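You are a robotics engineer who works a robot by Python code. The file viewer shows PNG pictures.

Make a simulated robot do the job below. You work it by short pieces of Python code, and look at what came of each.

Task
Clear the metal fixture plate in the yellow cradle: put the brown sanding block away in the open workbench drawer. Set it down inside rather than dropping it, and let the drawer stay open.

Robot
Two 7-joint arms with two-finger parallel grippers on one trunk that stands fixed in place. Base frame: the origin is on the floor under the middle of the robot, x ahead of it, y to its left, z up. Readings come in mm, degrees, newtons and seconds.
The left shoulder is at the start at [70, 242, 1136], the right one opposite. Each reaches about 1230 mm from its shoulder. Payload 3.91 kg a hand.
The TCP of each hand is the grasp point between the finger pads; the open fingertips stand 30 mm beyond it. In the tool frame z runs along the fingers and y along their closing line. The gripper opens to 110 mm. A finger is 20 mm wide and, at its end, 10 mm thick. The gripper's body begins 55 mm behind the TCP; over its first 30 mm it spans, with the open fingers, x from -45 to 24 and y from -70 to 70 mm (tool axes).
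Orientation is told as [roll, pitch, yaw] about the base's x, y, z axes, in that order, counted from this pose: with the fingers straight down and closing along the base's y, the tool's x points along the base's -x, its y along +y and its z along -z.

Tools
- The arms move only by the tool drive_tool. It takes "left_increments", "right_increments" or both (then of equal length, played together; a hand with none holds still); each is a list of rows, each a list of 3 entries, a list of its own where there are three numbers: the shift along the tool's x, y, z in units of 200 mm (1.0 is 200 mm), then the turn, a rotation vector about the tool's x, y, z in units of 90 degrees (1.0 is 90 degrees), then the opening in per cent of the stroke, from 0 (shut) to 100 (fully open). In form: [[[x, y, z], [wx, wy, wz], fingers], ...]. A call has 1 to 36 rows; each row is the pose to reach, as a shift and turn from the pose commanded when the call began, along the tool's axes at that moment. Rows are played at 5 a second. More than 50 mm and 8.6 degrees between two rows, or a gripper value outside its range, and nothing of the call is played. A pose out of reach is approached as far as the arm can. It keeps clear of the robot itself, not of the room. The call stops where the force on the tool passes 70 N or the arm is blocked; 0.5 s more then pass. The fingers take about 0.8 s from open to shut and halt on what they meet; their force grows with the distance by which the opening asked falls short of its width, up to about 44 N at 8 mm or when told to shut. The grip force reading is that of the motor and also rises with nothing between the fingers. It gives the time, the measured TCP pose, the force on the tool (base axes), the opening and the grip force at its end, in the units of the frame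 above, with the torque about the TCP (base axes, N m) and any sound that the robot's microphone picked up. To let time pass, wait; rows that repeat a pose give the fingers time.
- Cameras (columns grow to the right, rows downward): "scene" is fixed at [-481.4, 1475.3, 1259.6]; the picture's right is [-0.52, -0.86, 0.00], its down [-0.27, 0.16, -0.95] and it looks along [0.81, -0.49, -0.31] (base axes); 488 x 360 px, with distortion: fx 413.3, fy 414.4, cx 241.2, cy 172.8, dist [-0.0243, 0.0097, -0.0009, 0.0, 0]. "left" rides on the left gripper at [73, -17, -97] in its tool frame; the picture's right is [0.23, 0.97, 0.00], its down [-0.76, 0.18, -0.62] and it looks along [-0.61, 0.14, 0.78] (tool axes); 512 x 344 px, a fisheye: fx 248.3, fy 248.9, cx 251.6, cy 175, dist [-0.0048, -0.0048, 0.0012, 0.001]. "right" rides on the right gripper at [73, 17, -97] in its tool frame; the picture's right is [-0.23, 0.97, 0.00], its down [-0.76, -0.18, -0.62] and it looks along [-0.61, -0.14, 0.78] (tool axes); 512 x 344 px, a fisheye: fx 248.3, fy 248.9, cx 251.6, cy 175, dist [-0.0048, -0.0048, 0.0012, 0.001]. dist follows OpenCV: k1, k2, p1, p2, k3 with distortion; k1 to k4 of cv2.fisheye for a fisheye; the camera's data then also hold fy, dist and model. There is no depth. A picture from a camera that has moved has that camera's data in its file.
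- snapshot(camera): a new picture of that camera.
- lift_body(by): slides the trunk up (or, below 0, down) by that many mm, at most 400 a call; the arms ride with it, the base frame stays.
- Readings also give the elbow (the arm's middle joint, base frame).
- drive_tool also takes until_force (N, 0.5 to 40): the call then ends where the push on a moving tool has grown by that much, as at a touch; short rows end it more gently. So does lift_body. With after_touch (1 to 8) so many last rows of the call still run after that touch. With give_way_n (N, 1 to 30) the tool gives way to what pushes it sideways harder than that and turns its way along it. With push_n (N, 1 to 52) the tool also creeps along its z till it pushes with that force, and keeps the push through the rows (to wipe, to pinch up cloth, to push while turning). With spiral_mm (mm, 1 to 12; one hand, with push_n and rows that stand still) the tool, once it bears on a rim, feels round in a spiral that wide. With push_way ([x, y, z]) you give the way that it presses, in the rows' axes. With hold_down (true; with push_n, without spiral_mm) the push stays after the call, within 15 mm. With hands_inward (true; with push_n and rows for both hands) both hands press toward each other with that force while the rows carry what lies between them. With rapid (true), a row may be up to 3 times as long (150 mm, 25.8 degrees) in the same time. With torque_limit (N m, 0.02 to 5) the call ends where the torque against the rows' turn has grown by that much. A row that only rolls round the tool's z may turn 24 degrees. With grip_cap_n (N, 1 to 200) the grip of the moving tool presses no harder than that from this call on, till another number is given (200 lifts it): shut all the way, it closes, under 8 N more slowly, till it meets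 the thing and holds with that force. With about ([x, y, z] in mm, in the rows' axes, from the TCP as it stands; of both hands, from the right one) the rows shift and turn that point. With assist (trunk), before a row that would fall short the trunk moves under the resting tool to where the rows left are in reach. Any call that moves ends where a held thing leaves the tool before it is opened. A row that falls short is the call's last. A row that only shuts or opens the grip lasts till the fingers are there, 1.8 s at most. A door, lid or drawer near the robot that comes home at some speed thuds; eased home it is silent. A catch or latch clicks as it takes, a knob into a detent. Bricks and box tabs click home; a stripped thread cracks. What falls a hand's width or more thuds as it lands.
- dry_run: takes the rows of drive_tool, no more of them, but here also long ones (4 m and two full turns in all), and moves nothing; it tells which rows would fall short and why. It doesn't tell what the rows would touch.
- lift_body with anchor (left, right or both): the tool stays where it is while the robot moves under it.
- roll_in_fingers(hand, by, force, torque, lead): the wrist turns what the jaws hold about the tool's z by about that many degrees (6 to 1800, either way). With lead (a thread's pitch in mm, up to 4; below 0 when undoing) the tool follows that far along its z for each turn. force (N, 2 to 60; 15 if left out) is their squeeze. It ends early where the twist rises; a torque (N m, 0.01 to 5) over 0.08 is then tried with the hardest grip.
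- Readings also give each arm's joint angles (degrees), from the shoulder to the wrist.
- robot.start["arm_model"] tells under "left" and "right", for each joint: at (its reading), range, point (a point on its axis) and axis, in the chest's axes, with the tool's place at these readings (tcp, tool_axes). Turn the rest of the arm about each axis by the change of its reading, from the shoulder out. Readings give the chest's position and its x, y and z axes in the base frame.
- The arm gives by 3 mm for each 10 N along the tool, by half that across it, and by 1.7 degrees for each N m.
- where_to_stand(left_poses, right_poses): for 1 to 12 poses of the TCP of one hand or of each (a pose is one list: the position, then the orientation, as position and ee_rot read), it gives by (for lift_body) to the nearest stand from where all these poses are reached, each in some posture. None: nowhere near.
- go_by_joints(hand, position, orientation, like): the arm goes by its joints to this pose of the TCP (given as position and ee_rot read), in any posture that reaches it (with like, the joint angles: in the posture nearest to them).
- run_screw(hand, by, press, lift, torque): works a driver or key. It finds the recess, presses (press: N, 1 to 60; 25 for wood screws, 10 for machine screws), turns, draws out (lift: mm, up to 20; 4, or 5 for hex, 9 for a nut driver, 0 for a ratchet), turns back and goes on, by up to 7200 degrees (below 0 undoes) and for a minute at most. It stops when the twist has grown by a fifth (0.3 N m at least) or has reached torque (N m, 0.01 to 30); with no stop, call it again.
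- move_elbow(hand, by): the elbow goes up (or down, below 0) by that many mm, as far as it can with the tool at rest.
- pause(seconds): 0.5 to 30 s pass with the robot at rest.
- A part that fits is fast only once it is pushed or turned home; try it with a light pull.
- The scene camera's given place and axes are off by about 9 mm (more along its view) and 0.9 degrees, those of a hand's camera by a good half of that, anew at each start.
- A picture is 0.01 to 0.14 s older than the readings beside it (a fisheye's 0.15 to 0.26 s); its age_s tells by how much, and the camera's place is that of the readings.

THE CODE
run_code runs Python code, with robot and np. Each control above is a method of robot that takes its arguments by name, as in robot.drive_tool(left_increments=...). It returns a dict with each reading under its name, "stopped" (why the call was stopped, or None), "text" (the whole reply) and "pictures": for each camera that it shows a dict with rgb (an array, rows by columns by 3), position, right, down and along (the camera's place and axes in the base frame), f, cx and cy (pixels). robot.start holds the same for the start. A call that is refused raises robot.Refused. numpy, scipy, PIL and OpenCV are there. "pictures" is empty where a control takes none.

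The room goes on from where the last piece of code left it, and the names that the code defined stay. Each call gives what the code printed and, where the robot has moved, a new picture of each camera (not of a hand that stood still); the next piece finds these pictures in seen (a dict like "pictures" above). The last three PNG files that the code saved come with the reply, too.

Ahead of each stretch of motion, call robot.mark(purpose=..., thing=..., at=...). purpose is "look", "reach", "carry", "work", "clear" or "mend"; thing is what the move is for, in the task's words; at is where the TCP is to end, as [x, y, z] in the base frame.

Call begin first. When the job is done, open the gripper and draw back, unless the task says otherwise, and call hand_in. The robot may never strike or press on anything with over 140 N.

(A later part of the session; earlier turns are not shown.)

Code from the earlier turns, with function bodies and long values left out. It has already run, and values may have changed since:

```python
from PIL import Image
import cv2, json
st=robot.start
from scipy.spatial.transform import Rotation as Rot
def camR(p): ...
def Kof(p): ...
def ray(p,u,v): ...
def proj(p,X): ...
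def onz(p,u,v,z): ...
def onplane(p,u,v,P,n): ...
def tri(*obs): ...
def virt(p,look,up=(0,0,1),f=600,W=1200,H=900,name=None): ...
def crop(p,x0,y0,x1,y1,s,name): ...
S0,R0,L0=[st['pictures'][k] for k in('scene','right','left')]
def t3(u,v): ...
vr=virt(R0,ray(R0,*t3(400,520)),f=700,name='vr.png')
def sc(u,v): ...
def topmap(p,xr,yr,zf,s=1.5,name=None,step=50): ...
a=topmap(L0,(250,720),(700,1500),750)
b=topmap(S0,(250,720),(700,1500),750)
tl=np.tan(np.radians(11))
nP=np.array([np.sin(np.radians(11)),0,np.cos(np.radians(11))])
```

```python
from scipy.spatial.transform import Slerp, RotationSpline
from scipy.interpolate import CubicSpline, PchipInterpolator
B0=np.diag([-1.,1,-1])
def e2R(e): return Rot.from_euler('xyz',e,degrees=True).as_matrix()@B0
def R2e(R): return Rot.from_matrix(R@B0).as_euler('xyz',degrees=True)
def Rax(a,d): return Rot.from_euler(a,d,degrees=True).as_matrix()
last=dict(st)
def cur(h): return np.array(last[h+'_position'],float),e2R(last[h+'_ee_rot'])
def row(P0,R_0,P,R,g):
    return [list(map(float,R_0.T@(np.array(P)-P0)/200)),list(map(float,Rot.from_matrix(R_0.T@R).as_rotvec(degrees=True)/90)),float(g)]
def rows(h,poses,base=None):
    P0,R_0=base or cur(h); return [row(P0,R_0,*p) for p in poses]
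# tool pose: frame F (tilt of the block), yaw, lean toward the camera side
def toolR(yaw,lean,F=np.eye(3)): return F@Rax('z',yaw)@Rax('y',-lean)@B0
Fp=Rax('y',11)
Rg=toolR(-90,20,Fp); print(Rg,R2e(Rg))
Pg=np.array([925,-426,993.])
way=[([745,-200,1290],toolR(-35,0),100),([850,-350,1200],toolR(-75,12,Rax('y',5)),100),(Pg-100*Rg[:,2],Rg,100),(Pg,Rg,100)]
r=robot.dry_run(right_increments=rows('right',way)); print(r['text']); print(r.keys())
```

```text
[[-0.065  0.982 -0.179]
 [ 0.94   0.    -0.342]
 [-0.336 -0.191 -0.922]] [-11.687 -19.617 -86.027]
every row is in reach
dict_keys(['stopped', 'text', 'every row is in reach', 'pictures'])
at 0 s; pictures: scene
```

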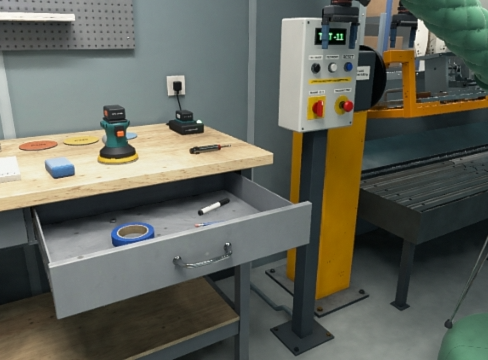

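```python
AM=st['arm_model']
def fk(h,q,chest=None):
    m=AM[h];C=np.array(last['chest position'] if chest is None else chest);A=np.array(last['chest axes']).T
    R=np.eye(3);t=np.zeros(3);pts=[];ax=[]
    for i in range(7):
        p=np.array(m['point'][i]);a=np.array(m['axis'][i]);a=a/np.linalg.norm(a)
        pts.append(C+A@(R@p+t));ax.append(A@R@a)
        Ri=Rot.from_rotvec(a*np.radians(q[i]-m['at'][i])).as_matrix()
        t=t+R@(p-Ri@p);R=R@Ri
    return C+A@(R@np.array(m['tcp'])+t),A@R@np.array(m['tool_axes']).T,np.array(pts),np.array(ax)
for h in('left','right'):
    P,R,pts,ax=fk(h,st[h+'_joint angles']);print(h,P,R2e(R),pts[3],st[h+'_position'])
def ik(h,q,P,R,chest=None):
    q=np.array(q,float);rg=np.array(AM[h]['range'])
    for it in range(60):
        p,r,pts,ax=fk(h,q,chest)
        e=np.r_[(P-p)/400,Rot.from_matrix(R@r.T).as_rotvec()]
        J=np.vstack([np.cross(ax,p-pts).T/400,ax.T])
        Ji=J.T@np.linalg.inv(J@J.T+1e-4*np.eye(6))
        g=np.radians(np.maximum(0,rg[:,0]+15-q)-np.maximum(0,q-rg[:,1]+15))*(.1 if it<8 else 0)
        q=np.clip(q+np.degrees(Ji@e+(np.eye(7)-Ji@J)@g),rg[:,0],rg[:,1])
        if it>8 and np.linalg.norm(e)<1e-4:break
    return q,np.linalg.norm(e)
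def sim(h,way,q=None,chest=None,n=8):
    q=np.array(last[h+'_joint angles'] if q is None else q);P0,R_0,_,_=fk(h,q,chest)
    for P,R,g in way:
        s=Slerp([0,1],Rot.from_matrix([R_0,R]));em=0
        for t in np.linspace(0,1,n+1)[1:]:
            q,e=ik(h,q,P0+(np.array(P)-P0)*t,s(t).as_matrix(),chest);em=max(e,em)
        P0,R_0=np.array(P,float),R
        pts=fk(h,q,chest)[2]
        print(h,P0.round(),q.round(),'elbow',pts[3].round(),'wrist',pts[5].round(),'err',round(em,3))
    return q
qg=sim('right',way)
for az in (0,-30,-45):
    print('az',az)
    # block axis u points from left's end to right's end
    Fh=Rax('z',az)@Rax('y',-10);u=Fh[:,0];Cb=np.array([520,60,1020.])
    Rr=toolR(-180,20,Fh);Rl=toolR(0,20,Fh)
    Pr=Cb+35*u-18*Rr[:,2];Pl=Cb-35*u-18*Rl[:,2]
    w2=[(Pg+[10,0,90],Rg,50),([700,-400,1090],toolR(-110,15),50),([560,-200,1060],toolR(-150+az/2,12),50),(Pr,Rr,50)]
    sim('right',w2,qg)
    wl=[([470,380,1230],toolR(az/3,10),100),(Pl-80*Rl[:,2],Rl,100),(Pl,Rl,100)]
    ql=sim('left',wl)
    sim('left',[([430,400,1020],toolR(10,20),0),([430,800,990],toolR(50,20),0),([440,1045,900],toolR(70,20),0),([440,1045,785],toolR(70,20),0)],ql)
    Lc=cur('left')
    try: print(robot.dry_run(right_increments=rows('right',way+w2+[w2[-1]]),left_increments=rows('left',[(Lc[0],Lc[1],100)]*6+wl))['text'])
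    except robot.Refused as e: print('ref',e)
```

```text
left [ 563.097  464.96  1270.032] [ 0.12  -0.443  0.02 ] [ 126.076  706.656 1412.114] [574.3, 468.6, 1262.5]
right [ 727.382  -56.475 1268.972] [ 0.051 -0.428 -0.031] [ 545.954 -474.588 1250.274] [737.0, -53.1, 1260.4]
right [ 745. -200. 1290.] [116.  42. -89.  95. -68. 106. -89.] elbow [ 452. -576. 1328.] wrist [ 745. -200. 1480.] err 0.0
right [ 850. -350. 1200.] [ 119.   43. -108.   83.  -78.  103.  -69.] elbow [ 441. -586. 1332.] wrist [ 856. -312. 1386.] err 0.0
right [ 943. -392. 1085.] [ 112.   33. -119.   64.  -80.  102.  -67.] elbow [ 512. -510. 1299.] wrist [ 977. -327. 1261.] err 0.0
right [ 925. -426.  993.] [ 109.   37. -121.   69.  -82.   96.  -65.] elbow [ 502. -543. 1263.] wrist [ 959. -361. 1168.] err 0.0
az 0
right [ 935. -426. 1083.] [ 113.   35. -120.   65.  -80.  101.  -69.] elbow [ 499. -529. 1300.] wrist [ 969. -361. 1258.] err 0.0
right [ 700. -400. 1090.] [ 126.   57. -121.  108.  -79.   98.  -25.] elbow [ 339. -681. 1307.] wrist [ 717. -354. 1274.] err 0.0
right [ 560. -200. 1060.] [ 126.   49. -118.  126.  -63.   86.   38.] elbow [ 390. -626. 1347.] wrist [ 594. -180. 1246.] err 0.0
right [ 558.   60. 1044.] [ 123.   21. -114.  117.  -55.   69.   81.] elbow [ 513. -403. 1405.] wrist [ 591.   60. 1231.] err 0.0
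left [ 470.  380. 1230.] [  5. 114.  23. 133. 119. -86.  48.] elbow [  83.  731. 1373.] wrist [ 437.  380. 1417.] err 0.0
left [ 437.   60. 1099.] [-40. 147.  67. 144.  89. -70. 113.] elbow [ 383.  509. 1490.] wrist [ 379.   51. 1287.] err 0.169
left [ 477.   60. 1030.] [-56. 146.  68. 144.  75. -76. 115.] elbow [ 465.  514. 1390.] wrist [ 409.   53. 1202.] err 0.152
left [ 430.  400. 1020.] [-43.  84.  56. 144.  81. -92.  65.] elbow [  67.  784. 1104.] wrist [ 408.  432. 1206.] err 0.266
left [430. 800. 990.] [ -46.   63.   66.  118.   65. -100.   49.] elbow [-75. 741. 978.] wrist [ 388.  750. 1169.] err 0.119
left [ 440. 1045.  900.] [-45.  70.  57.  84.  60. -85.  47.] elbow [ -26.  762. 1011.] wrist [ 418.  984. 1079.] err 0.0
left [ 440. 1045.  785.] [-44.  69.  45.  81.  60. -74.  50.] elbow [-28. 758. 998.] wrist [418. 984. 964.] err 0.0
left hand would fall short: row 8, 9 (row 8: joint 4 at its end (1 is at the shoulder); short by 204.0 mm and 11.0 degrees; the last pose is in reach with the trunk moved by -100.0 mm; with assist the robot looks for a place from which the rows are in reach)
az -30
right [ 935. -426. 1083.] [ 113.   35. -120.   65.  -80.  101.  -69.] elbow [ 499. -529. 1300.] wrist [ 969. -361. 1258.] err 0.0
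right [ 700. -400. 1090.] [ 126.   57. -121.  108.  -79.   98.  -25.] elbow [ 339. -681. 1307.] wrist [ 717. -354. 1274.] err 0.0
right [ 560. -200. 1060.] [ 127.   49. -119.  126.  -61.   84.   52.] elbow [ 383. -630. 1348.] wrist [ 598. -190. 1246.] err 0.0
right [ 553.   41. 1044.] [ 126.   24. -118.  120.  -54.   62.  108.] elbow [ 490. -428. 1424.] wrist [ 581.   25. 1231.] err 0.0
left [ 470.  380. 1230.] [  4. 112.  25. 133. 120. -87.  39.] elbow [  87.  738. 1356.] wrist [ 437.  386. 1417.] err 0.0
left [ 448.  102. 1099.] [-22. 141.  43. 144.  89. -41.  74.] elbow [ 257.  564. 1532.] wrist [ 416.  150. 1299.] err 0.236
left [ 482.   82. 1030.] [-43. 140.  52. 144.  72. -50.  83.] elbow [ 381.  567. 1440.] wrist [ 440.  128. 1208.] err 0.229
left [ 430.  400. 1020.] [-18.  81.  33. 144.  80. -97.  65.] elbow [  78.  780. 1063.] wrist [ 409.  431. 1204.] err 0.239
left [430. 800. 990.] [ -38.   61.   62.  118.   62. -104.   47.] elbow [-60. 733. 946.] wrist [ 388.  750. 1169.] err 0.115
left [ 440. 1045.  900.] [-37.  68.  54.  84.  56. -88.  45.] elbow [-18. 756. 984.] wrist [ 418.  984. 1079.] err 0.0
left [ 440. 1045.  785.] [-36.  66.  43.  81.  56. -78.  47.] elbow [-23. 747. 961.] wrist [418. 984. 964.] err 0.0
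left hand would fall short: row 8, 9 (row 8: joint 4 at its end (1 is at the shoulder); short by 163.0 mm and 14.0 degrees; the last pose is in reach with the trunk moved by -150.0 mm; with assist the robot looks for a place from which the rows are in reach)
right hand would fall short: row 8, 9 (row 8: joint 6, 7 at its end (1 is at the shoulder); short by 50.0 mm and 65.0 degrees; another posture of the arm reaches the last pose; with assist the robot looks for a place from which the rows are in reach)
az -45
right [ 935. -426. 1083.] [ 113.   35. -120.   65.  -80.  101.  -69.] elbow [ 499. -529. 1300.] wrist [ 969. -361. 1258.] err 0.0
right [ 700. -400. 1090.] [ 126.   57. -121.  108.  -79.   98.  -25.] elbow [ 339. -681. 1307.] wrist [ 717. -354. 1274.] err 0.0
right [ 560. -200. 1060.] [ 127.   50. -120.  126.  -61.   83.   58.] elbow [ 380. -633. 1348.] wrist [ 599. -195. 1246.] err 0.0
right [ 547.   33. 1044.] [ 129.   24. -120.  122.  -55.   58.  123.] elbow [ 477. -436. 1438.] wrist [ 570.   10. 1231.] err 0.0
left [ 470.  380. 1230.] [  4. 111.  26. 133. 120. -87.  34.] elbow [  90.  742. 1349.] wrist [ 438.  389. 1417.] err 0.0
left [ 461.  119. 1099.] [-23. 134.  41. 144.  96. -37.  47.] elbow [ 251.  612. 1490.] wrist [ 431.  192. 1286.] err 0.166
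left [ 489.   91. 1030.] [-39. 138.  46. 144.  76. -39.  61.] elbow [ 354.  588. 1443.] wrist [ 449.  159. 1203.] err 0.163
left [ 430.  400. 1020.] [  -7.   77.   24.  144.   79. -101.   64.] elbow [  89.  773. 1026.] wrist [ 409.  431. 1203.] err 0.239
left [430. 800. 990.] [ -37.   61.   62.  118.   61. -105.   46.] elbow [-57. 732. 940.] wrist [ 388.  750. 1169.] err 0.113
left [ 440. 1045.  900.] [-36.  68.  53.  84.  56. -89.  45.] elbow [-16. 755. 980.] wrist [ 418.  984. 1079.] err 0.0
left [ 440. 1045.  785.] [-34.  65.  43.  81.  55. -79.  47.] elbow [-22. 745. 955.] wrist [418. 984. 964.] err 0.0
left hand would fall short: row 8, 9 (row 8: joint 4 at its end (1 is at the shoulder); short by 130.0 mm and 16.0 degrees; the last pose is in reach with the trunk moved by -100.0 mm; with assist the robot looks for a place from which the rows are in reach)
right hand would fall short: row 8, 9 (row 8: joint 7 at its end (1 is at the shoulder); short by 37.0 mm and 49.0 degrees; another posture of the arm reaches the last pose; with assist the robot looks for a place from which the rows are in reach)
at 0 s; pictures: scene
```

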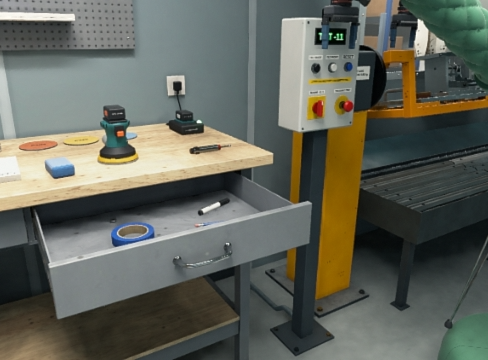

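```python
print('box bottom-left front',tri((S0,*t3(900,396)),(L0,*t3(918,286))))
print('box bottom-right screw',tri((S0,*t3(1052,367)),(L0,*t3(499,205))))
for uv in [(915,55),(848,56),(836,373)]: print('box',onplane(S0,*t3(*uv),[0,555,0],[0,1,0]))
print('label',tri((S0,*t3(1109,198)),(R0,*t3(1140,417))))
print('column top corner',tri((S0,*t3(1101,336)),(R0,*t3(908,268))))
import itertools
Lc=cur('left')
for Cb,az,pt in itertools.product(([570,-120,1180],[570,-200,1150],[570,-200,1080]),(0,-20),(-10,-20)):
    Cb=np.array(Cb,float)
    Fh=Rax('z',az)@Rax('y',pt);u=Fh[:,0]
    Rr=toolR(-180,20,Fh);Rl=toolR(0,20,Fh)
    Pr=Cb+35*u-18*Rr[:,2];Pl=Cb-35*u-18*Rl[:,2]
    w2=[(Pg+[10,0,90],Rg,50),([720,-400,1120],toolR(-130,15),50),(Pr,Rr,50)]
    wl=[([480,240,1270],toolR(az/2,20),100),(Pl-80*Rl[:,2],Rl,100),(Pl,Rl,100)]
    w3=[(Pl-80*Rl[:,2],Rl,100),([480,240,1250],toolR(20,20),100),([450,500,1220],toolR(55,20),100),([440,850,1050],toolR(70,20),100),([440,1045,900],toolR(70,20),100),([440,1045,785],toolR(70,20),100)]
    try: print(Cb,az,pt,robot.dry_run(right_increments=rows('right',way+w2+[w2[-1]]*7),left_increments=rows('left',[(Lc[0],Lc[1],100)]*5+wl+w3))['text'])
    except robot.Refused as e: print('ref',e)
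```

```text
box bottom-left front (array([621.649, 576.761, 951.469]), [1.3, 1.3])
box bottom-right screw (array([621.636, 334.456, 960.58 ]), [0.6, 0.6])
box [ 645.937  555.    1322.456]
box [ 768.855  555.    1325.819]
box [775.5   555.    949.116]
label (array([ 804.956,   62.616, 1150.989]), [5.1, 5.1])
column top corner (array([825.139,  19.545, 940.873]), [3.7, 3.7])
[ 570. -120. 1180.] 0 -10 left hand would fall short: row 7, 8, 9, 10 (row 7: joint 2 at its end (1 is at the shoulder); short by 131.0 mm and 4.0 degrees; another posture of the arm reaches the last pose; with assist the robot looks for a place from which the rows are in reach)
[ 570. -120. 1180.] 0 -20 left hand would fall short: row 7, 8, 9, 10 (row 7: joint 2 at its end (1 is at the shoulder); short by 134.0 mm and 7.0 degrees; another posture of the arm reaches the last pose; with assist the robot looks for a place from which the rows are in reach)
[ 570. -120. 1180.] -20 -10 left hand would fall short: row 7, 8, 9, 10 (row 7: joint 2 at its end (1 is at the shoulder); short by 75.0 mm and 3.0 degrees; another posture of the arm reaches the last pose; with assist the robot looks for a place from which the rows are in reach)
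right hand would fall short: row 7, 8, 9, 10, 11, 12, 13, 14 (row 7: joint 6, 7 at its end (1 is at the shoulder); short by 101.0 mm and 99.0 degrees; another posture of the arm reaches the last pose; with assist the robot looks for a place from which the rows are in reach)
[ 570. -120. 1180.] -20 -20 left hand would fall short: row 7, 8, 9, 10 (row 7: joint 2 at its end (1 is at the shoulder); short by 67.0 mm and 5.0 degrees; another posture of the arm reaches the last pose; with assist the robot looks for a place from which the rows are in reach)
right hand would fall short: row 7, 8, 9, 10, 11, 12, 13, 14 (row 7: joint 6, 7 at its end (1 is at the shoulder); short by 104.0 mm and 99.0 degrees; another posture of the arm reaches the last pose; with assist the robot looks for a place from which the rows are in reach)
[ 570. -200. 1150.] 0 -10 left hand would fall short: row 7, 8, 9, 10 (row 7: joint 2 at its end (1 is at the shoulder); short by 213.0 mm and 4.0 degrees; another posture of the arm reaches the last pose; with assist the robot looks for a place from which the rows are in reach)
[ 570. -200. 1150.] 0 -20 left hand would fall short: row 7, 8, 9, 10 (row 7: joint 2 at its end (1 is at the shoulder); short by 216.0 mm and 10.0 degrees; another posture of the arm reaches the last pose; with assist the robot looks for a place from which the rows are in reach)
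[ 570. -200. 1150.] -20 -10 left hand would fall short: row 7, 8, 9, 10 (row 7: joint 2 at its end (1 is at the shoulder); short by 159.0 mm and 6.0 degrees; another posture of the arm reaches the last pose; with assist the robot looks for a place from which the rows are in reach)
right hand would fall short: row 7, 8, 9, 10, 11, 12, 13, 14 (row 7: joint 6, 7 at its end (1 is at the shoulder); short by 81.0 mm and 105.0 degrees; another posture of the arm reaches the last pose; with assist the robot looks for a place from which the rows are in reach)
[ 570. -200. 1150.] -20 -20 left hand would fall short: row 7, 8, 9, 10 (row 7: joint 2 at its end (1 is at the shoulder); short by 153.0 mm and 8.0 degrees; another posture of the arm reaches the last pose; with assist the robot looks for a place from which the rows are in reach)
right hand would fall short: row 7, 8, 9, 10, 11, 12, 13, 14 (row 7: joint 6, 7 at its end (1 is at the shoulder); short by 84.0 mm and 105.0 degrees; another posture of the arm reaches the last pose; with assist the robot looks for a place from which the rows are in reach)
[ 570. -200. 1080.] 0 -10 left hand would fall short: row 7, 8, 9, 10 (row 7: joint 2 at its end (1 is at the shoulder); short by 220.0 mm and 5.0 degrees; another posture of the arm reaches the last pose; with assist the robot looks for a place from which the rows are in reach)
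[ 570. -200. 1080.] 0 -20 left hand would fall short: row 7, 8, 9, 10 (row 7: joint 2 at its end (1 is at the shoulder); short by 225.0 mm and 10.0 degrees; another posture of the arm reaches the last pose; with assist the robot looks for a place from which the rows are in reach)
[ 570. -200. 1080.] -20 -10 left hand would fall short: row 7, 8, 9, 10 (row 7: joint 2 at its end (1 is at the shoulder); short by 167.0 mm and 5.0 degrees; another posture of the arm reaches the last pose; with assist the robot looks for a place from which the rows are in reach)
right hand would fall short: row 7, 8, 9, 10, 11, 12, 13, 14 (row 7: joint 7 at its end (1 is at the shoulder); short by 81.0 mm and 106.0 degrees; another posture of the arm reaches the last pose; with assist the robot looks for a place from which the rows are in reach)
[ 570. -200. 1080.] -20 -20 left hand would fall short: row 7, 8, 9, 10 (row 7: joint 2 at its end (1 is at the shoulder); short by 163.0 mm and 9.0 degrees; another posture of the arm reaches the last pose; with assist the robot looks for a place from which the rows are in reach)
right hand would fall short: row 7, 8, 9, 10, 11, 12, 13, 14 (row 7: joint 7 at its end (1 is at the shoulder); short by 82.0 mm and 106.0 degrees; another posture of the arm reaches the last pose; with assist the robot looks for a place from which the rows are in reach)
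at 0 s; pictures: scene
```

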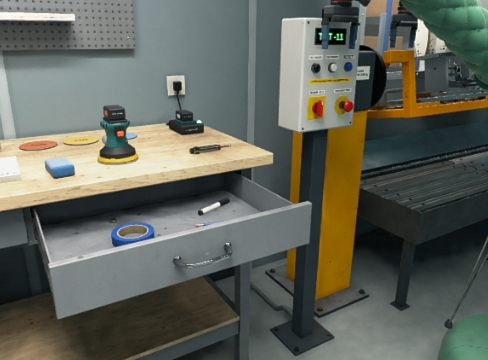

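```python
def rows(h,poses,base=None):
    P0,R_0=base or cur(h); out=[];prev=np.zeros(3)
    for p in poses:
        r=row(P0,R_0,*p);w=np.array(r[1]);n=np.linalg.norm(w)
        if n>1e-6:
            alt=w*(n-4)/n
            if np.linalg.norm(alt-prev)<np.linalg.norm(w-prev): w=alt
        r[1]=list(map(float,w));prev=w;out.append(r)
    return out
for y in (0,-30,-60): print('disc front',onplane(S0,*sc(372,620),[0,y,0],[0,1,0]),'top',onplane(S0,*sc(170,360),[0,y,0],[0,1,0]))
for Cb,az,pt in itertools.product(([600,60,1180],[610,110,1180],[600,60,1100]),(-20,-40,-60),(-10,)):
    Cb=np.array(Cb,float)
    Fh=Rax('z',az)@Rax('y',pt);u=Fh[:,0]
    Rr=toolR(-180,20,Fh);Rl=toolR(0,20,Fh)
    Pr=Cb+35*u-18*Rr[:,2];Pl=Cb-35*u-18*Rl[:,2]
    w2=[(Pg+[10,0,90],Rg,50),([680,-350,1150],toolR(-130,15),50),(Pr,Rr,50)]
    wl=[([490,300,1270],toolR(az/2,20),100),(Pl-80*Rl[:,2],Rl,100),(Pl,Rl,100)]
    w3=[(Pl-80*Rl[:,2],Rl,100),([480,280,1250],toolR(0,20),100),([450,520,1220],toolR(45,20),100),([440,850,1050],toolR(70,20),100),([440,1045,900],toolR(70,20),100),([440,1045,785],toolR(70,20),100)]
    try: print(Cb,az,pt,robot.dry_run(right_increments=rows('right',way+w2+[w2[-1]]*7),left_increments=rows('left',[(Lc[0],Lc[1],100)]*5+wl+w3))['text'])
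    except robot.Refused as e: print('ref',e)
```

```text
disc front [ 756.826    0.    1100.596] top [ 917.887    0.    1232.543]
disc front [ 782.005  -30.    1097.363] top [ 946.341  -30.    1231.993]
disc front [ 807.184  -60.    1094.129] top [ 974.796  -60.    1231.443]
[ 600.   60. 1180.] -20 -10 every row is in reach
[ 600.   60. 1180.] -40 -10 every row is in reach
[ 600.   60. 1180.] -60 -10 every row is in reach
[ 610.  110. 1180.] -20 -10 every row is in reach
[ 610.  110. 1180.] -40 -10 every row is in reach
[ 610.  110. 1180.] -60 -10 every row is in reach
[ 600.   60. 1100.] -20 -10 every row is in reach
[ 600.   60. 1100.] -40 -10 every row is in reach
[ 600.   60. 1100.] -60 -10 every row is in reach
at 0 s; pictures: scene
```

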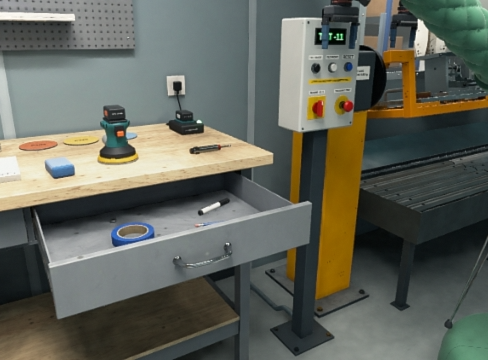

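```python
for off,ln in ((35,20),(30,15),(25,12),(20,8),(5,3)):
    Cb=np.array([600,60,1180.]);az=-25
    Fh=Rax('z',az)@Rax('y',-10);u=Fh[:,0]
    Rr=toolR(-180,ln,Fh);Rl=toolR(0,ln,Fh)
    Pr=Cb+off*u-18*Rr[:,2];Pl=Cb-off*u-18*Rl[:,2]
    w2=[(Pg+[10,0,90],Rg,50),([680,-350,1150],toolR(-130,15),50),(Pr,Rr,50)]
    wl=[([490,300,1270],toolR(az/2,20),100),(Pl-80*Rl[:,2],Rl,100),(Pl,Rl,100)]
    print(off,ln,robot.dry_run(right_increments=rows('right',way+w2+[w2[-1]]),left_increments=rows('left',[(Lc[0],Lc[1],100)]*5+wl))['text'])
def path(h,wps,g0,vs=42,ws=7.5,n=None,base=None):
    P0,R_0=base or cur(h)
    Ps=np.array([P0]+[np.array(w[0],float) for w in wps]);Rs=Rot.from_matrix([R_0]+[w[1] for w in wps]);gs=[g0]+[w[2] for w in wps]
    c=np.maximum(np.linalg.norm(np.diff(Ps,axis=0),axis=1)/vs,np.degrees((Rs[:-1].inv()*Rs[1:]).magnitude())/ws)
    T=np.r_[0,np.cumsum(np.maximum(c,1e-3))]
    fp=PchipInterpolator(T,Ps);fr=RotationSpline(T,Rs) if len(T)>2 else Slerp(T,Rs)
    tt=np.linspace(0,T[-1],600);pp=fp(tt);rr=fr(tt)
    cc=np.r_[0,np.cumsum(np.maximum(np.linalg.norm(np.diff(pp,axis=0),axis=1)/vs,np.degrees((rr[:-1].inv()*rr[1:]).magnitude())/ws)+1e-9)]
    N=n or int(np.ceil(cc[-1]))+2
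    v=np.minimum(1,np.minimum(np.arange(1,N+1),np.arange(N,0,-1))/3.);s=np.cumsum(v)/v.sum()
    t=np.clip(np.interp(s*cc[-1],cc,tt),0,T[-1])
    return [(fp(x),fr(x).as_matrix(),float(np.interp(x,T,gs))) for x in t]
def drive(**kw):
    global last
    for h in('left','right'):
        if h in kw: kw[h+'_increments']=rows(h,kw.pop(h))
    r=robot.drive_tool(**kw);last.update(r);print(r['text']);return r
w1=[([740,-200,1295],toolR(-25,2),100),([800,-330,1235],toolR(-62,10,Rax('y',3)),100),([890,-385,1150],toolR(-88,17,Rax('y',8)),100)]
p1=path('right',w1,100)
for P,R,g in p1: print(P.round(),R2e(R).round())
print(robot.dry_run(right_increments=rows('right',p1))['text'])
sim('right',w1)
```

```text
35 20 every row is in reach
30 15 every row is in reach
25 12 every row is in reach
20 8 every row is in reach
5 3 left hand would fall short: row 7, 8 (row 7: the arm would meet the other arm; short by 23.0 mm and 1.0 degrees; another posture of the arm reaches the last pose; with assist the robot looks for a place from which the rows are in reach)
right hand would fall short: row 7 (row 7: the arm would meet the other arm; short by 42.0 mm and 8.0 degrees; another posture of the arm reaches the last pose; with assist the robot looks for a place from which the rows are in reach)
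[ 737.  -66. 1265.] [-0. -0. -2.]
[ 737.  -91. 1274.] [-0. -0. -6.]
[ 738. -129. 1285.] [ -0.  -1. -12.]
[ 739. -168. 1293.] [ -0.  -1. -19.]
[ 740. -203. 1295.] [ -0.  -2. -26.]
[ 745. -233. 1291.] [ -0.  -3. -33.]
[ 754. -260. 1282.] [ -0.  -4. -40.]
[ 767. -285. 1269.] [ -1.  -5. -47.]
[ 781. -307. 1254.] [ -1.  -7. -54.]
[ 797. -326. 1238.] [ -2.  -8. -60.]
[ 814. -344. 1221.] [ -4. -10. -67.]
[ 836. -360. 1200.] [ -5. -12. -73.]
[ 862. -374. 1176.] [ -7. -14. -79.]
[ 881. -382. 1159.] [ -8. -16. -84.]
[ 890. -385. 1150.] [ -8. -17. -86.]
every row is in reach
right [ 740. -200. 1295.] [117.  42. -89.  96. -70. 106. -98.] elbow [ 449. -578. 1328.] wrist [ 734. -197. 1485.] err 0.0
right [ 800. -330. 1235.] [ 122.   47. -105.   91.  -76.  103.  -77.] elbow [ 412. -612. 1337.] wrist [ 794. -301. 1423.] err 0.0
right [ 890. -385. 1150.] [ 118.   39. -117.   75.  -78.  103.  -64.] elbow [ 466. -555. 1333.] wrist [ 913. -330. 1330.] err 0.0
at 0 s; pictures: scene
```

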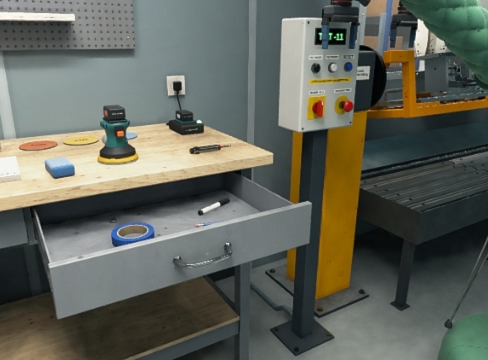

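```python
robot.mark(purpose='reach',thing='brown sanding block',at=[925,-428,993])
r=drive(right=p1)
```

```text
clock: 4.0
left_position: [574.3, 468.8, 1262.5]
left_ee_rot: [-0.2, 0.0, -0.1]
left_ft_force: [-0.3, 1.3, -0.1]
left_moment: [-0.01, 0.05, -0.01]
left_width: 109.9
left_gripper_force: 0.0
left_joint angles: [-4.6, 119.2, 23.9, 113.9, 123.8, -93.0, 32.4]
left_elbow: [123.5, 707.4, 1406.7]
right_position: [889.0, -385.0, 1151.9]
right_ee_rot: [-8.5, -16.6, -85.2]
right_ft_force: [1.1, 0.4, -0.3]
right_moment: [-0.01, 0.0, -0.04]
right_width: 109.9
right_gripper_force: 0.1
right_joint angles: [116.9, 40.7, -112.1, 76.8, -80.7, 105.7, -62.8]
right_elbow: [465.5, -569.8, 1320.6]
right joints allow a turn about the tool's z of: [240.0, -110.0]
trunk travel left (down, up): [-581.0, 359.0]
chest position: [8.4, 2.9, 1135.8]
chest axes: [[1.0, 0.0001, -0.0083], [-0.0001, 1.0, -0.0012], [0.0083, 0.0012, 1.0]]
at 4 s; pictures: scene, right
```

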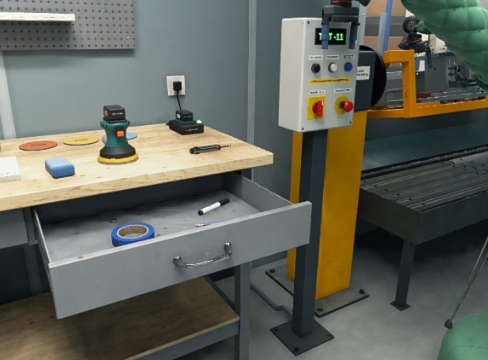

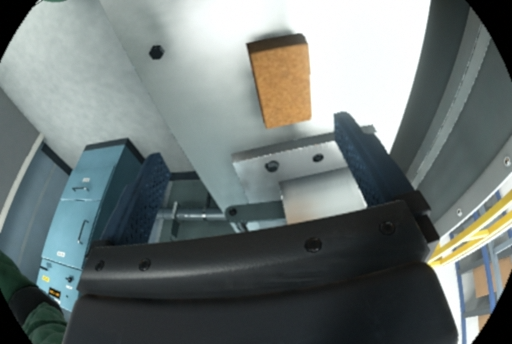

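```python
R1=seen['right'];S1=seen['scene']
crop(R1,220,20,340,180,7,'r1.png')
crop(R0,60,150,140,220,12,'r0.png')
crop(S1,370,0,488,130,8,'s1.png')
```

```text
at 4 s; pictures: r1.png, r0.png, s1.png
```

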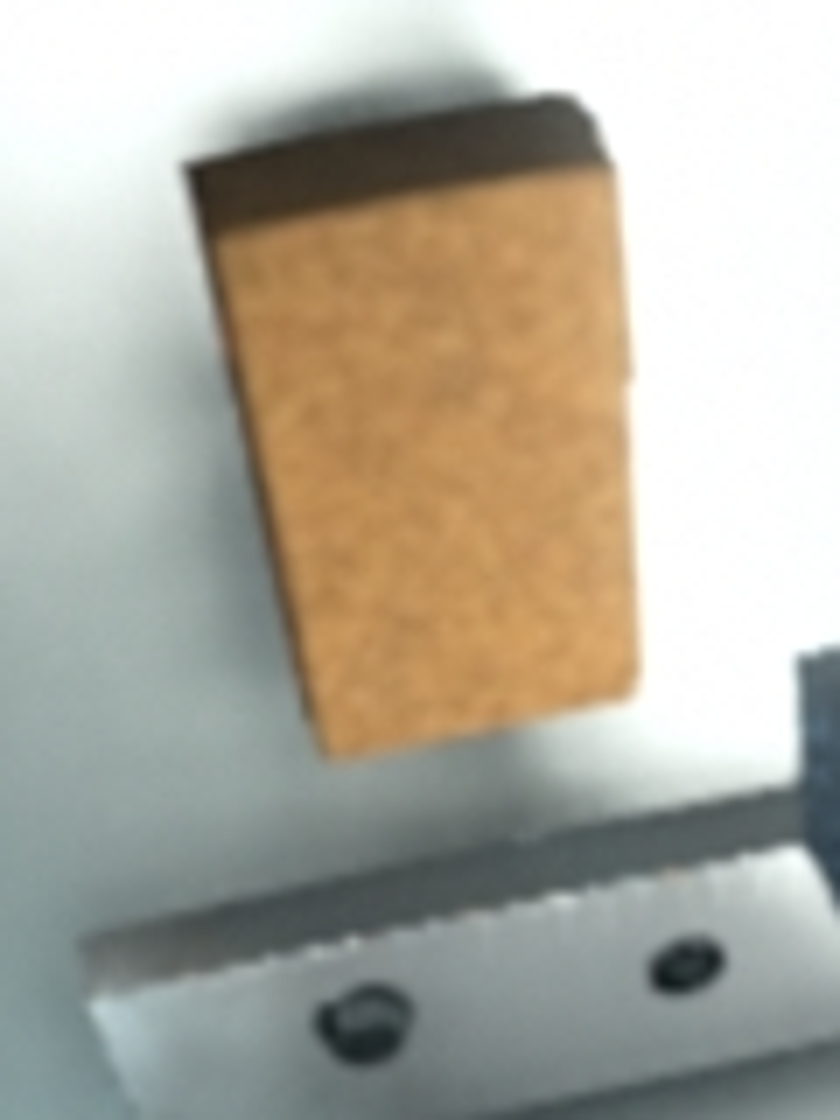

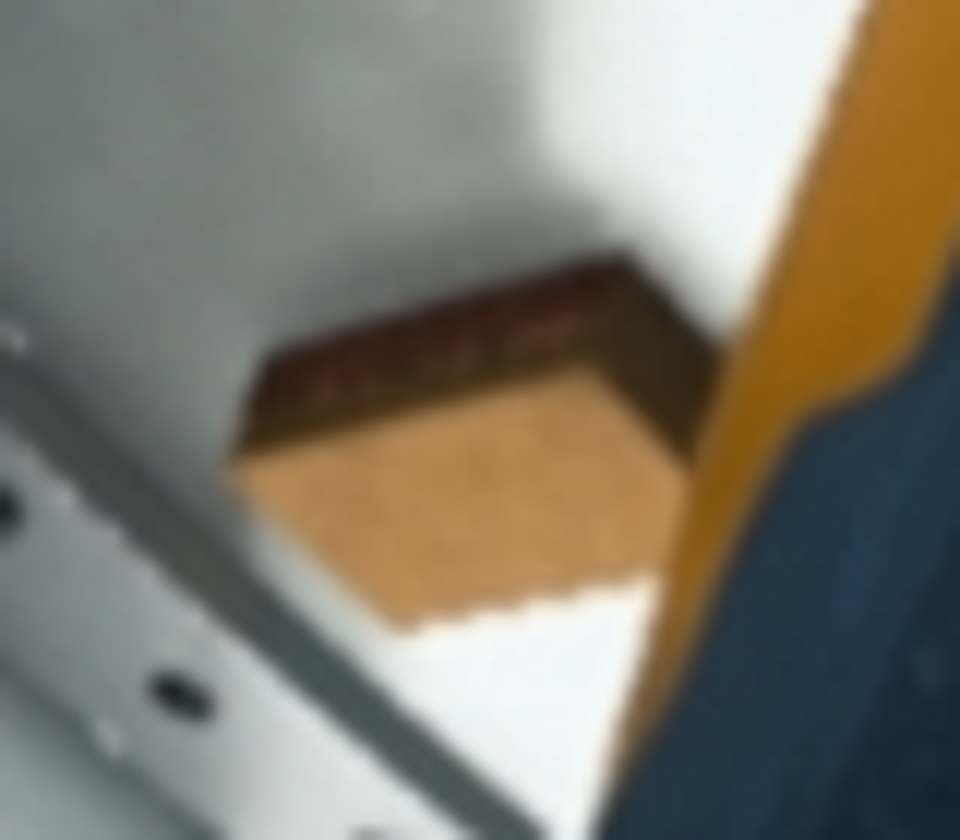

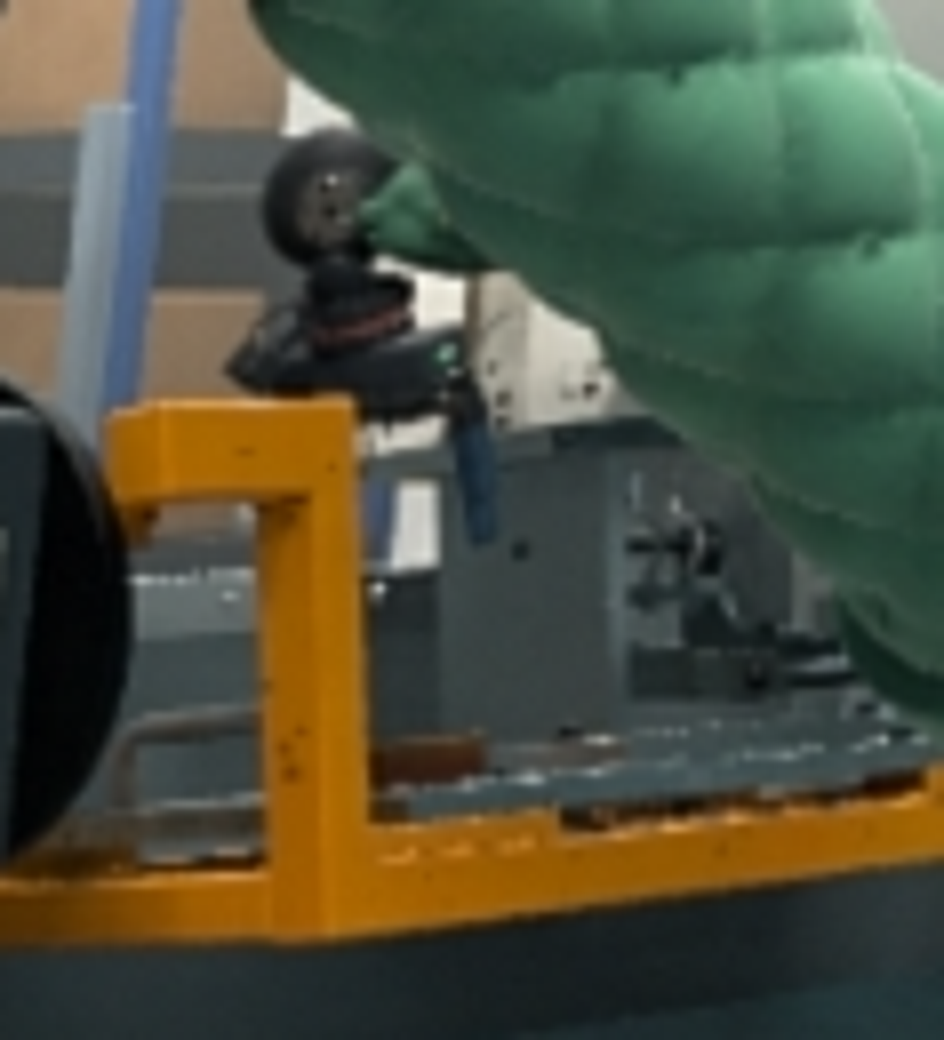

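```python
from scipy.optimize import least_squares
def cp(x0,y0,s): return lambda u,v:(x0+(u+.5)/s-.5,y0+(v+.5)/s-.5)
c1=cp(220,20,7);c0=cp(60,150,12)
print('top near-front',tri((R1,*c1(217,238)),(R0,*c0(585,368))))
print('top far-front',tri((R1,*c1(328,765)),(R0,*c0(226,470))))
print('top far-back',tri((R1,*c1(640,697)),(R0,*c0(397,638))))
print('bottom near-front',tri((R1,*c1(183,163)),(R0,*c0(623,245))))
print('hole',tri((R1,*c1(686,965)),(R0,*c0(181,696))))
print('bolt',tri((R1,156,51.5),(R0,*t3(281,416))))
print('baseplate corner',tri((R1,*c1(88,1000)),(vr,812,320)))
# block frame: x across, y along, z up; origin at the middle of the top face
obs=[(R1,c1(217,238),(-1,1,0)),(R1,c1(328,765),(-1,-1,0)),(R1,c1(640,697),(1,-1,0)),(R1,c1(614,163),(1,1,0)),(R1,c1(183,163),(-1,1,-1)),(R1,c1(572,91),(1,1,-1)),
(R0,c0(585,368),(-1,1,0)),(R0,c0(226,470),(-1,-1,0)),(R0,c0(397,638),(1,-1,0)),(R0,c0(623,245),(-1,1,-1)),(R0,c0(265,355),(-1,-1,-1))]
def res(x):
    F=Rot.from_euler('zyx',x[3:6],degrees=True).as_matrix()
    return np.concatenate([proj(p,x[:3]+F@(np.array(s)*[x[6]/2,x[7]/2,x[8]]))[0]-uv for p,uv,s in obs])
f=least_squares(res,[925,-468,985,0,11,0,60,110,25]);print(f.x,f.fun.round(1))
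# fingertips as a check on the camera's mount
P,R=cur('right')
im=np.array(Image.fromarray(R1['rgb']).resize((1536,1032),Image.BICUBIC))
for sy in(-1,1):
  for x in(-10,0,10):
    for y in (55,65):
      for z in (30,0):
        q=proj(R1,P+R@[x,sy*y,z])[0];cv2.circle(im,(int((q[0]+.5)*3),int((q[1]+.5)*3)),3,(255,0,0) if z==30 else (0,255,0),-1)
Image.fromarray(im).save('ft.png')
```

```text
top near-front (array([ 879.013, -392.959, 1014.676]), [3.1, 3.1])
top far-front (array([ 879.68 , -489.188, 1019.8  ]), [2.5, 2.5])
top far-back (array([ 931.653, -486.305, 1011.58 ]), [2.0, 2.0])
bottom near-front (array([ 871.997, -393.442,  988.706]), [3.1, 3.1])
hole (array([ 941.814, -571.587, 1004.129]), [0.3, 0.3])
bolt (array([ 785.334, -374.508, 1007.29 ]), [3.0, 3.0])
baseplate corner (array([ 822.868, -552.885, 1019.979]), [0.6, 0.6])
[ 904.801 -442.084 1013.24     0.826   10.854   -2.249   54.371   96.197
   28.232] [-0.4 -0.7 -0.2 -1.2  0.8 -0.4  0.8 -0.1  1.6 -1.1 -1.3 -0.1 -2.6  0.2
 -1.5  0.3 -1.3  0.1 -2.   0.3 -0.8  0.3]
at 4 s; pictures: ft.png
```

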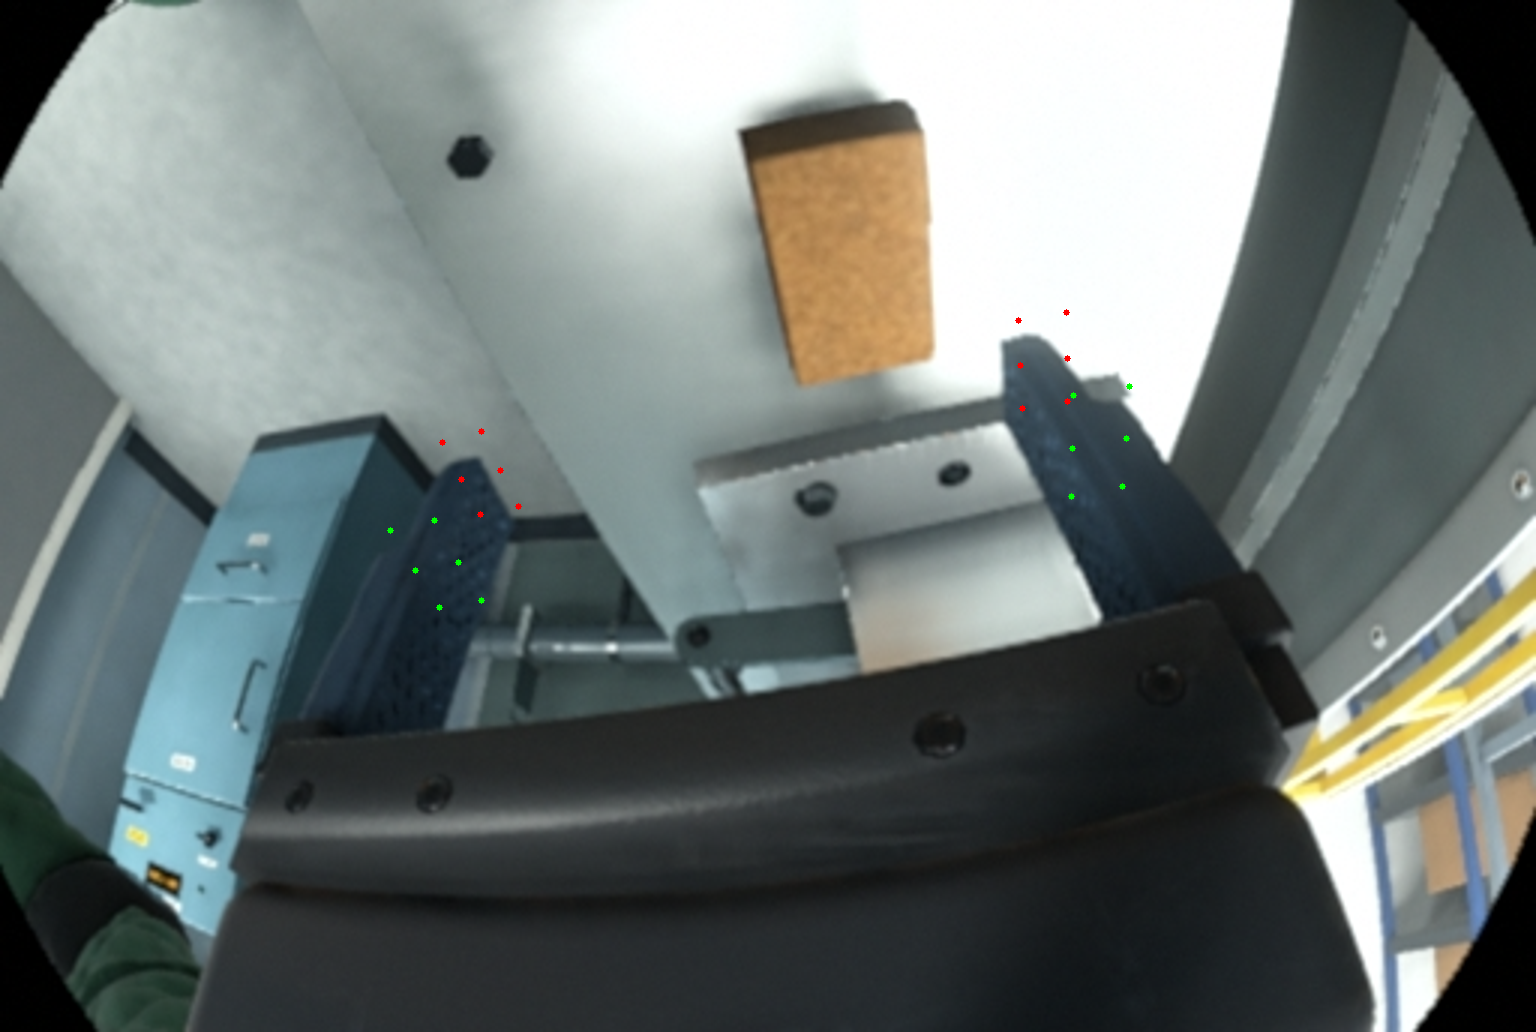

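```python
for p,k in((S0,'s'),(S1,'s'),(R0,'r'),(R1,'r'),(L0,'l')): p['cam']=k
def corr(p,c):
    q=dict(p);C=camR(p);q['position']=p['position']+C@c[:3];C=C@Rot.from_rotvec(c[3:],degrees=True).as_matrix()
    q['right'],q['down'],q['along']=C.T;return q
def v2r(u,v): return tuple(proj(R0,vr['position']+1000*ray(vr,u,v))[0])
s1=cp(370,0,8)
Pr0,Rr0=np.array(st['right_position']),e2R(st['right_ee_rot']);Pl0,Rl0=np.array(st['left_position']),e2R(st['left_ee_rot']);Pr1,Rr1=cur('right')
known=[(S0,sc(420,381),Pr0+Rr0@[0,60,30],.7),(S0,sc(570,380),Pr0+Rr0@[0,-60,30],.7),(S0,t3(975,147),Pl0+Rl0@[0,60,30],.7),(S0,sc(96,391),Pl0+Rl0@[0,-60,30],.7),(S1,s1(484,543),Pr1+Rr1@[0,-60,30],.7),
(R1,t3(497,488),Pr1+Rr1@[0,-55,30],1.5),(R1,t3(1003,373),Pr1+Rr1@[0,55,30],1.5),(L0,t3(469,360),Pl0+Rl0@[0,-55,30],1.5),(L0,t3(990,472),Pl0+Rl0@[0,55,30],1.5)]
for p,uv,X,s in known: print(p['cam'],(proj(p,X)[0]-uv).round(1))
ties=[[(S0,t3(819,461)),(L0,t3(1073,277))],[(S0,t3(598,638)),(L0,t3(1270,299))],[(S0,t3(587,677)),(L0,t3(1318,258))],[(S0,t3(1045,319)),(L0,t3(569,183))],[(S0,t3(1000,203)),(L0,t3(657,395))],[(S0,t3(1052,367)),(L0,t3(499,205))],
[(S0,t3(1086,876)),(L0,t3(478,128)),(R0,t3(778,68))],[(S0,t3(958,929)),(L0,t3(633,150)),(R0,t3(941,43))],[(S0,t3(889,1048)),(L0,t3(793,98))],
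[(S0,sc(530,750)),(R0,v2r(586,666))],[(S0,sc(487,452)),(R0,v2r(436,521))],[(S0,sc(402,404)),(R0,v2r(217,606))],[(S0,sc(760,549)),(R0,v2r(719,135))],
[(R1,c1(686,965)),(R0,c0(181,696))],[(R1,(156,51.5)),(R0,t3(281,416))],[(R1,c1(88,1000)),(R0,v2r(812,320)),(S0,sc(865,745))],[(R1,t3(838,549)),(R0,v2r(786,270))]]
bobs=obs+[(S0,sc(724,738),(-1,-1,0))]
def BA(bobs,ties,known):
    X0=[tri(*[(p,*uv) for p,uv in t])[0] for t in ties]
    def res(x):
        c=dict(s=x[:6],r=x[6:12],l=x[12:18]);b=x[18:27];X=x[27:].reshape(-1,3)
        o=[c['s']/[6,6,10,.6,.6,.6],c['r']/[3,3,4,.35,.35,.35],c['l']/[3,3,4,.35,.35,.35],[(b[4]-11)/.5,b[5]/.5]]
        for p,uv,Xk,s in known:o.append((proj(corr(p,c[p['cam']]),Xk)[0]-uv)/s)
        for t,Xt in zip(ties,X):
            for p,uv in t:o.append((proj(corr(p,c[p['cam']]),Xt)[0]-uv)/.8)
        F=Rot.from_euler('zyx',b[3:6],degrees=True).as_matrix()
        for p,uv,s in bobs:o.append((proj(corr(p,c[p['cam']]),b[:3]+F@(np.array(s)*[b[6]/2,b[7]/2,b[8]]))[0]-uv)/.8)
        return np.concatenate(o)
    f=least_squares(res,np.r_[np.zeros(18),[905,-442,1013,0,11,0,55,96,28],np.ravel(X0)],loss='soft_l1')
    sd=np.sqrt(np.diag(np.linalg.inv(f.jac.T@f.jac)))
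    print('cams',f.x[:18].reshape(3,6).round(2));print('block',f.x[18:27].round(1),'sd',sd[18:27].round(1),'rms',f.fun.std(),abs(f.fun).max())
    return f.x
xb=BA(bobs,ties,known);print(xb[27:].reshape(-1,3).round())
```

```text
s [-0.1 -1.4]
s [-0.1 -1.5]
s [-0.7 -1.6]
s [-0.7 -1.7]
s [ 0.3 -1.5]
r [ 1.  -6.1]
r [ 5.7 -2.6]
l [3.6 4.6]
l [3.3 1.8]
cams [[-3.83 -3.05 -4.94 -0.17  0.24 -0.6 ]
 [ 2.15 -2.49 -4.91 -0.13 -0.08  0.94]
 [ 3.34  3.17  0.42  0.51 -0.37 -0.17]]
block [ 908.  -452.5  996.9    0.1   11.    -0.1   58.8  107.8   27.8] sd [1.  2.4 3.2 0.5 0.5 0.5 1.2 1.9 1.6] rms 0.5236342857712701 2.6992903119194405
[[ 599.  699.  895.]
 [ 570.  990.  757.]
 [ 506. 1032.  750.]
 [ 585.  388. 1033.]
 [ 610.  450. 1167.]
 [ 620.  335.  965.]
 [ 753.   -7.   26.]
 [ 757.  280.   23.]
 [ 608.  537.   16.]
 [ 776. -175. 1025.]
 [ 787. -117. 1192.]
 [ 794.  -55. 1215.]
 [ 963. -635. 1114.]
 [ 948. -602.  981.]
 [ 782. -376.  997.]
 [ 819. -569. 1005.]
 [ 881. -651.  994.]]
at 4 s; pictures: none, as the robot has not moved
```

```python
Ct=xb[18:21].copy();Rg=toolR(-90,20,Fp)
Pg=Ct+Fp@[0,33,-20]-30*Rg[:,2];print(Pg)
robot.mark(purpose='reach',thing='brown sanding block',at=list(map(float,Pg.round())))
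Ppre=Pg-30*Rg[:,2]+20*nP
p2=path('right',[(Ppre,Rg,82)],100,vs=30)
r=drive(right=p2)
```

```text
[ 909.57  -409.242 1004.972]
clock: 5.6
left_position: [573.9, 468.8, 1262.6]
left_ee_rot: [-0.2, 0.0, -0.1]
left_ft_force: [-0.9, 0.4, 0.9]
left_moment: [0.0, -0.03, 0.01]
left_width: 109.9
left_gripper_force: 0.0
left_joint angles: [-4.5, 119.1, 23.9, 114.1, 123.7, -93.0, 32.5]
left_elbow: [124.1, 707.5, 1406.9]
right_position: [919.8, -400.4, 1053.3]
right_ee_rot: [-11.4, -19.2, -86.1]
right_ft_force: [0.4, -0.4, -1.3]
right_moment: [0.0, 0.0, 0.01]
right_width: 92.0
right_gripper_force: 0.0
right_joint angles: [110.6, 38.3, -115.1, 72.2, -83.4, 102.1, -63.1]
right_elbow: [492.4, -549.9, 1278.5]
right joints allow a turn about the tool's z of: [240.0, -100.0]
trunk travel left (down, up): [-581.0, 359.0]
chest position: [8.6, 0.5, 1135.6]
chest axes: [[1.0, -0.0001, -0.0085], [0.0, 1.0, -0.0013], [0.0085, 0.0013, 1.0]]
at 6 s; pictures: scene, right
```

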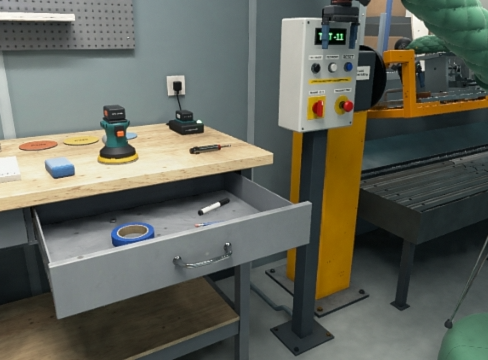

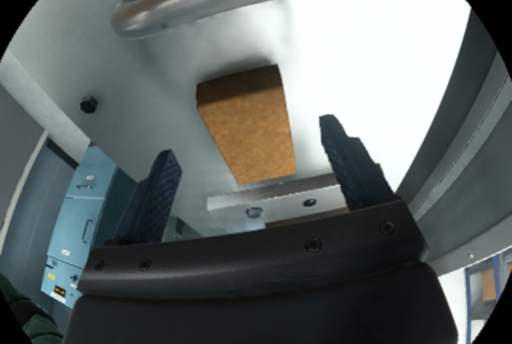

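```python
R2=seen['right'];S2=seen['scene'];R2['cam']='r';S2['cam']='s'
crop(R2,90,0,350,230,5,'r2.png');crop(S2,370,20,460,125,10,'s2.png')
cs,cr,cl=xb[:6],xb[6:12],xb[12:18]
print(corr(R2,cr)['position'])
for uv in[(128,25),(125,12),(180,10),(240,-2)]:
    for hgt in(0,30,50,60): print(uv,hgt,onplane(corr(R2,cr),*uv,Ct+(hgt-28)*nP,nP))
for uv in[(385,718),(495,708),(365,790)]:
    for y in(-280,-310):
        X=onplane(corr(S0,cs),*sc(*uv),[0,y,0],[0,1,0]);print('scene',uv,X,'over plate',(X-Ct)@nP+28)
cam=Pg+Rg@[73,17,-97];print('cam at grasp',cam,(cam-Ct)@nP+28)
```

```text
[ 952.995 -295.09  1116.568]
(128, 25) 0 [ 849.892 -333.225  979.704]
(128, 25) 30 [ 869.974 -325.797 1006.362]
(128, 25) 50 [ 883.362 -320.845 1024.134]
(128, 25) 60 [ 890.056 -318.369 1033.02 ]
(125, 12) 0 [ 852.474 -323.857  979.202]
(125, 12) 30 [ 872.053 -318.254 1005.958]
(125, 12) 50 [ 885.106 -314.518 1023.795]
(125, 12) 60 [ 891.632 -312.651 1032.714]
(180, 10) 0 [ 884.638 -338.042  972.95 ]
(180, 10) 30 [ 897.953 -329.676 1000.923]
(180, 10) 50 [ 906.829 -324.099 1019.572]
(180, 10) 60 [ 911.267 -321.31  1028.897]
(240, -2) 0 [ 920.8   -342.244  965.921]
(240, -2) 30 [ 927.071 -333.059  995.263]
(240, -2) 50 [ 931.252 -326.936 1014.825]
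(240, -2) 60 [ 933.342 -323.875 1024.606]
scene (385, 718) [ 970.387 -280.    1016.462] over plate 59.07389906253442
scene (385, 718) [ 995.148 -310.    1012.243] over plate 59.6572322004746
scene (495, 708) [ 887.006 -280.    1031.756] over plate 58.177783070275865
scene (495, 708) [ 910.346 -310.    1027.798] over plate 58.745846006034384
scene (365, 790) [ 979.615 -280.     969.205] over plate 14.446601046671004
scene (365, 790) [1004.533 -310.     964.181] over plate 14.269465819562608
cam at grasp [ 938.886 -307.468 1066.695] 102.37349237703648
at 6 s; pictures: r2.png, s2.png
```

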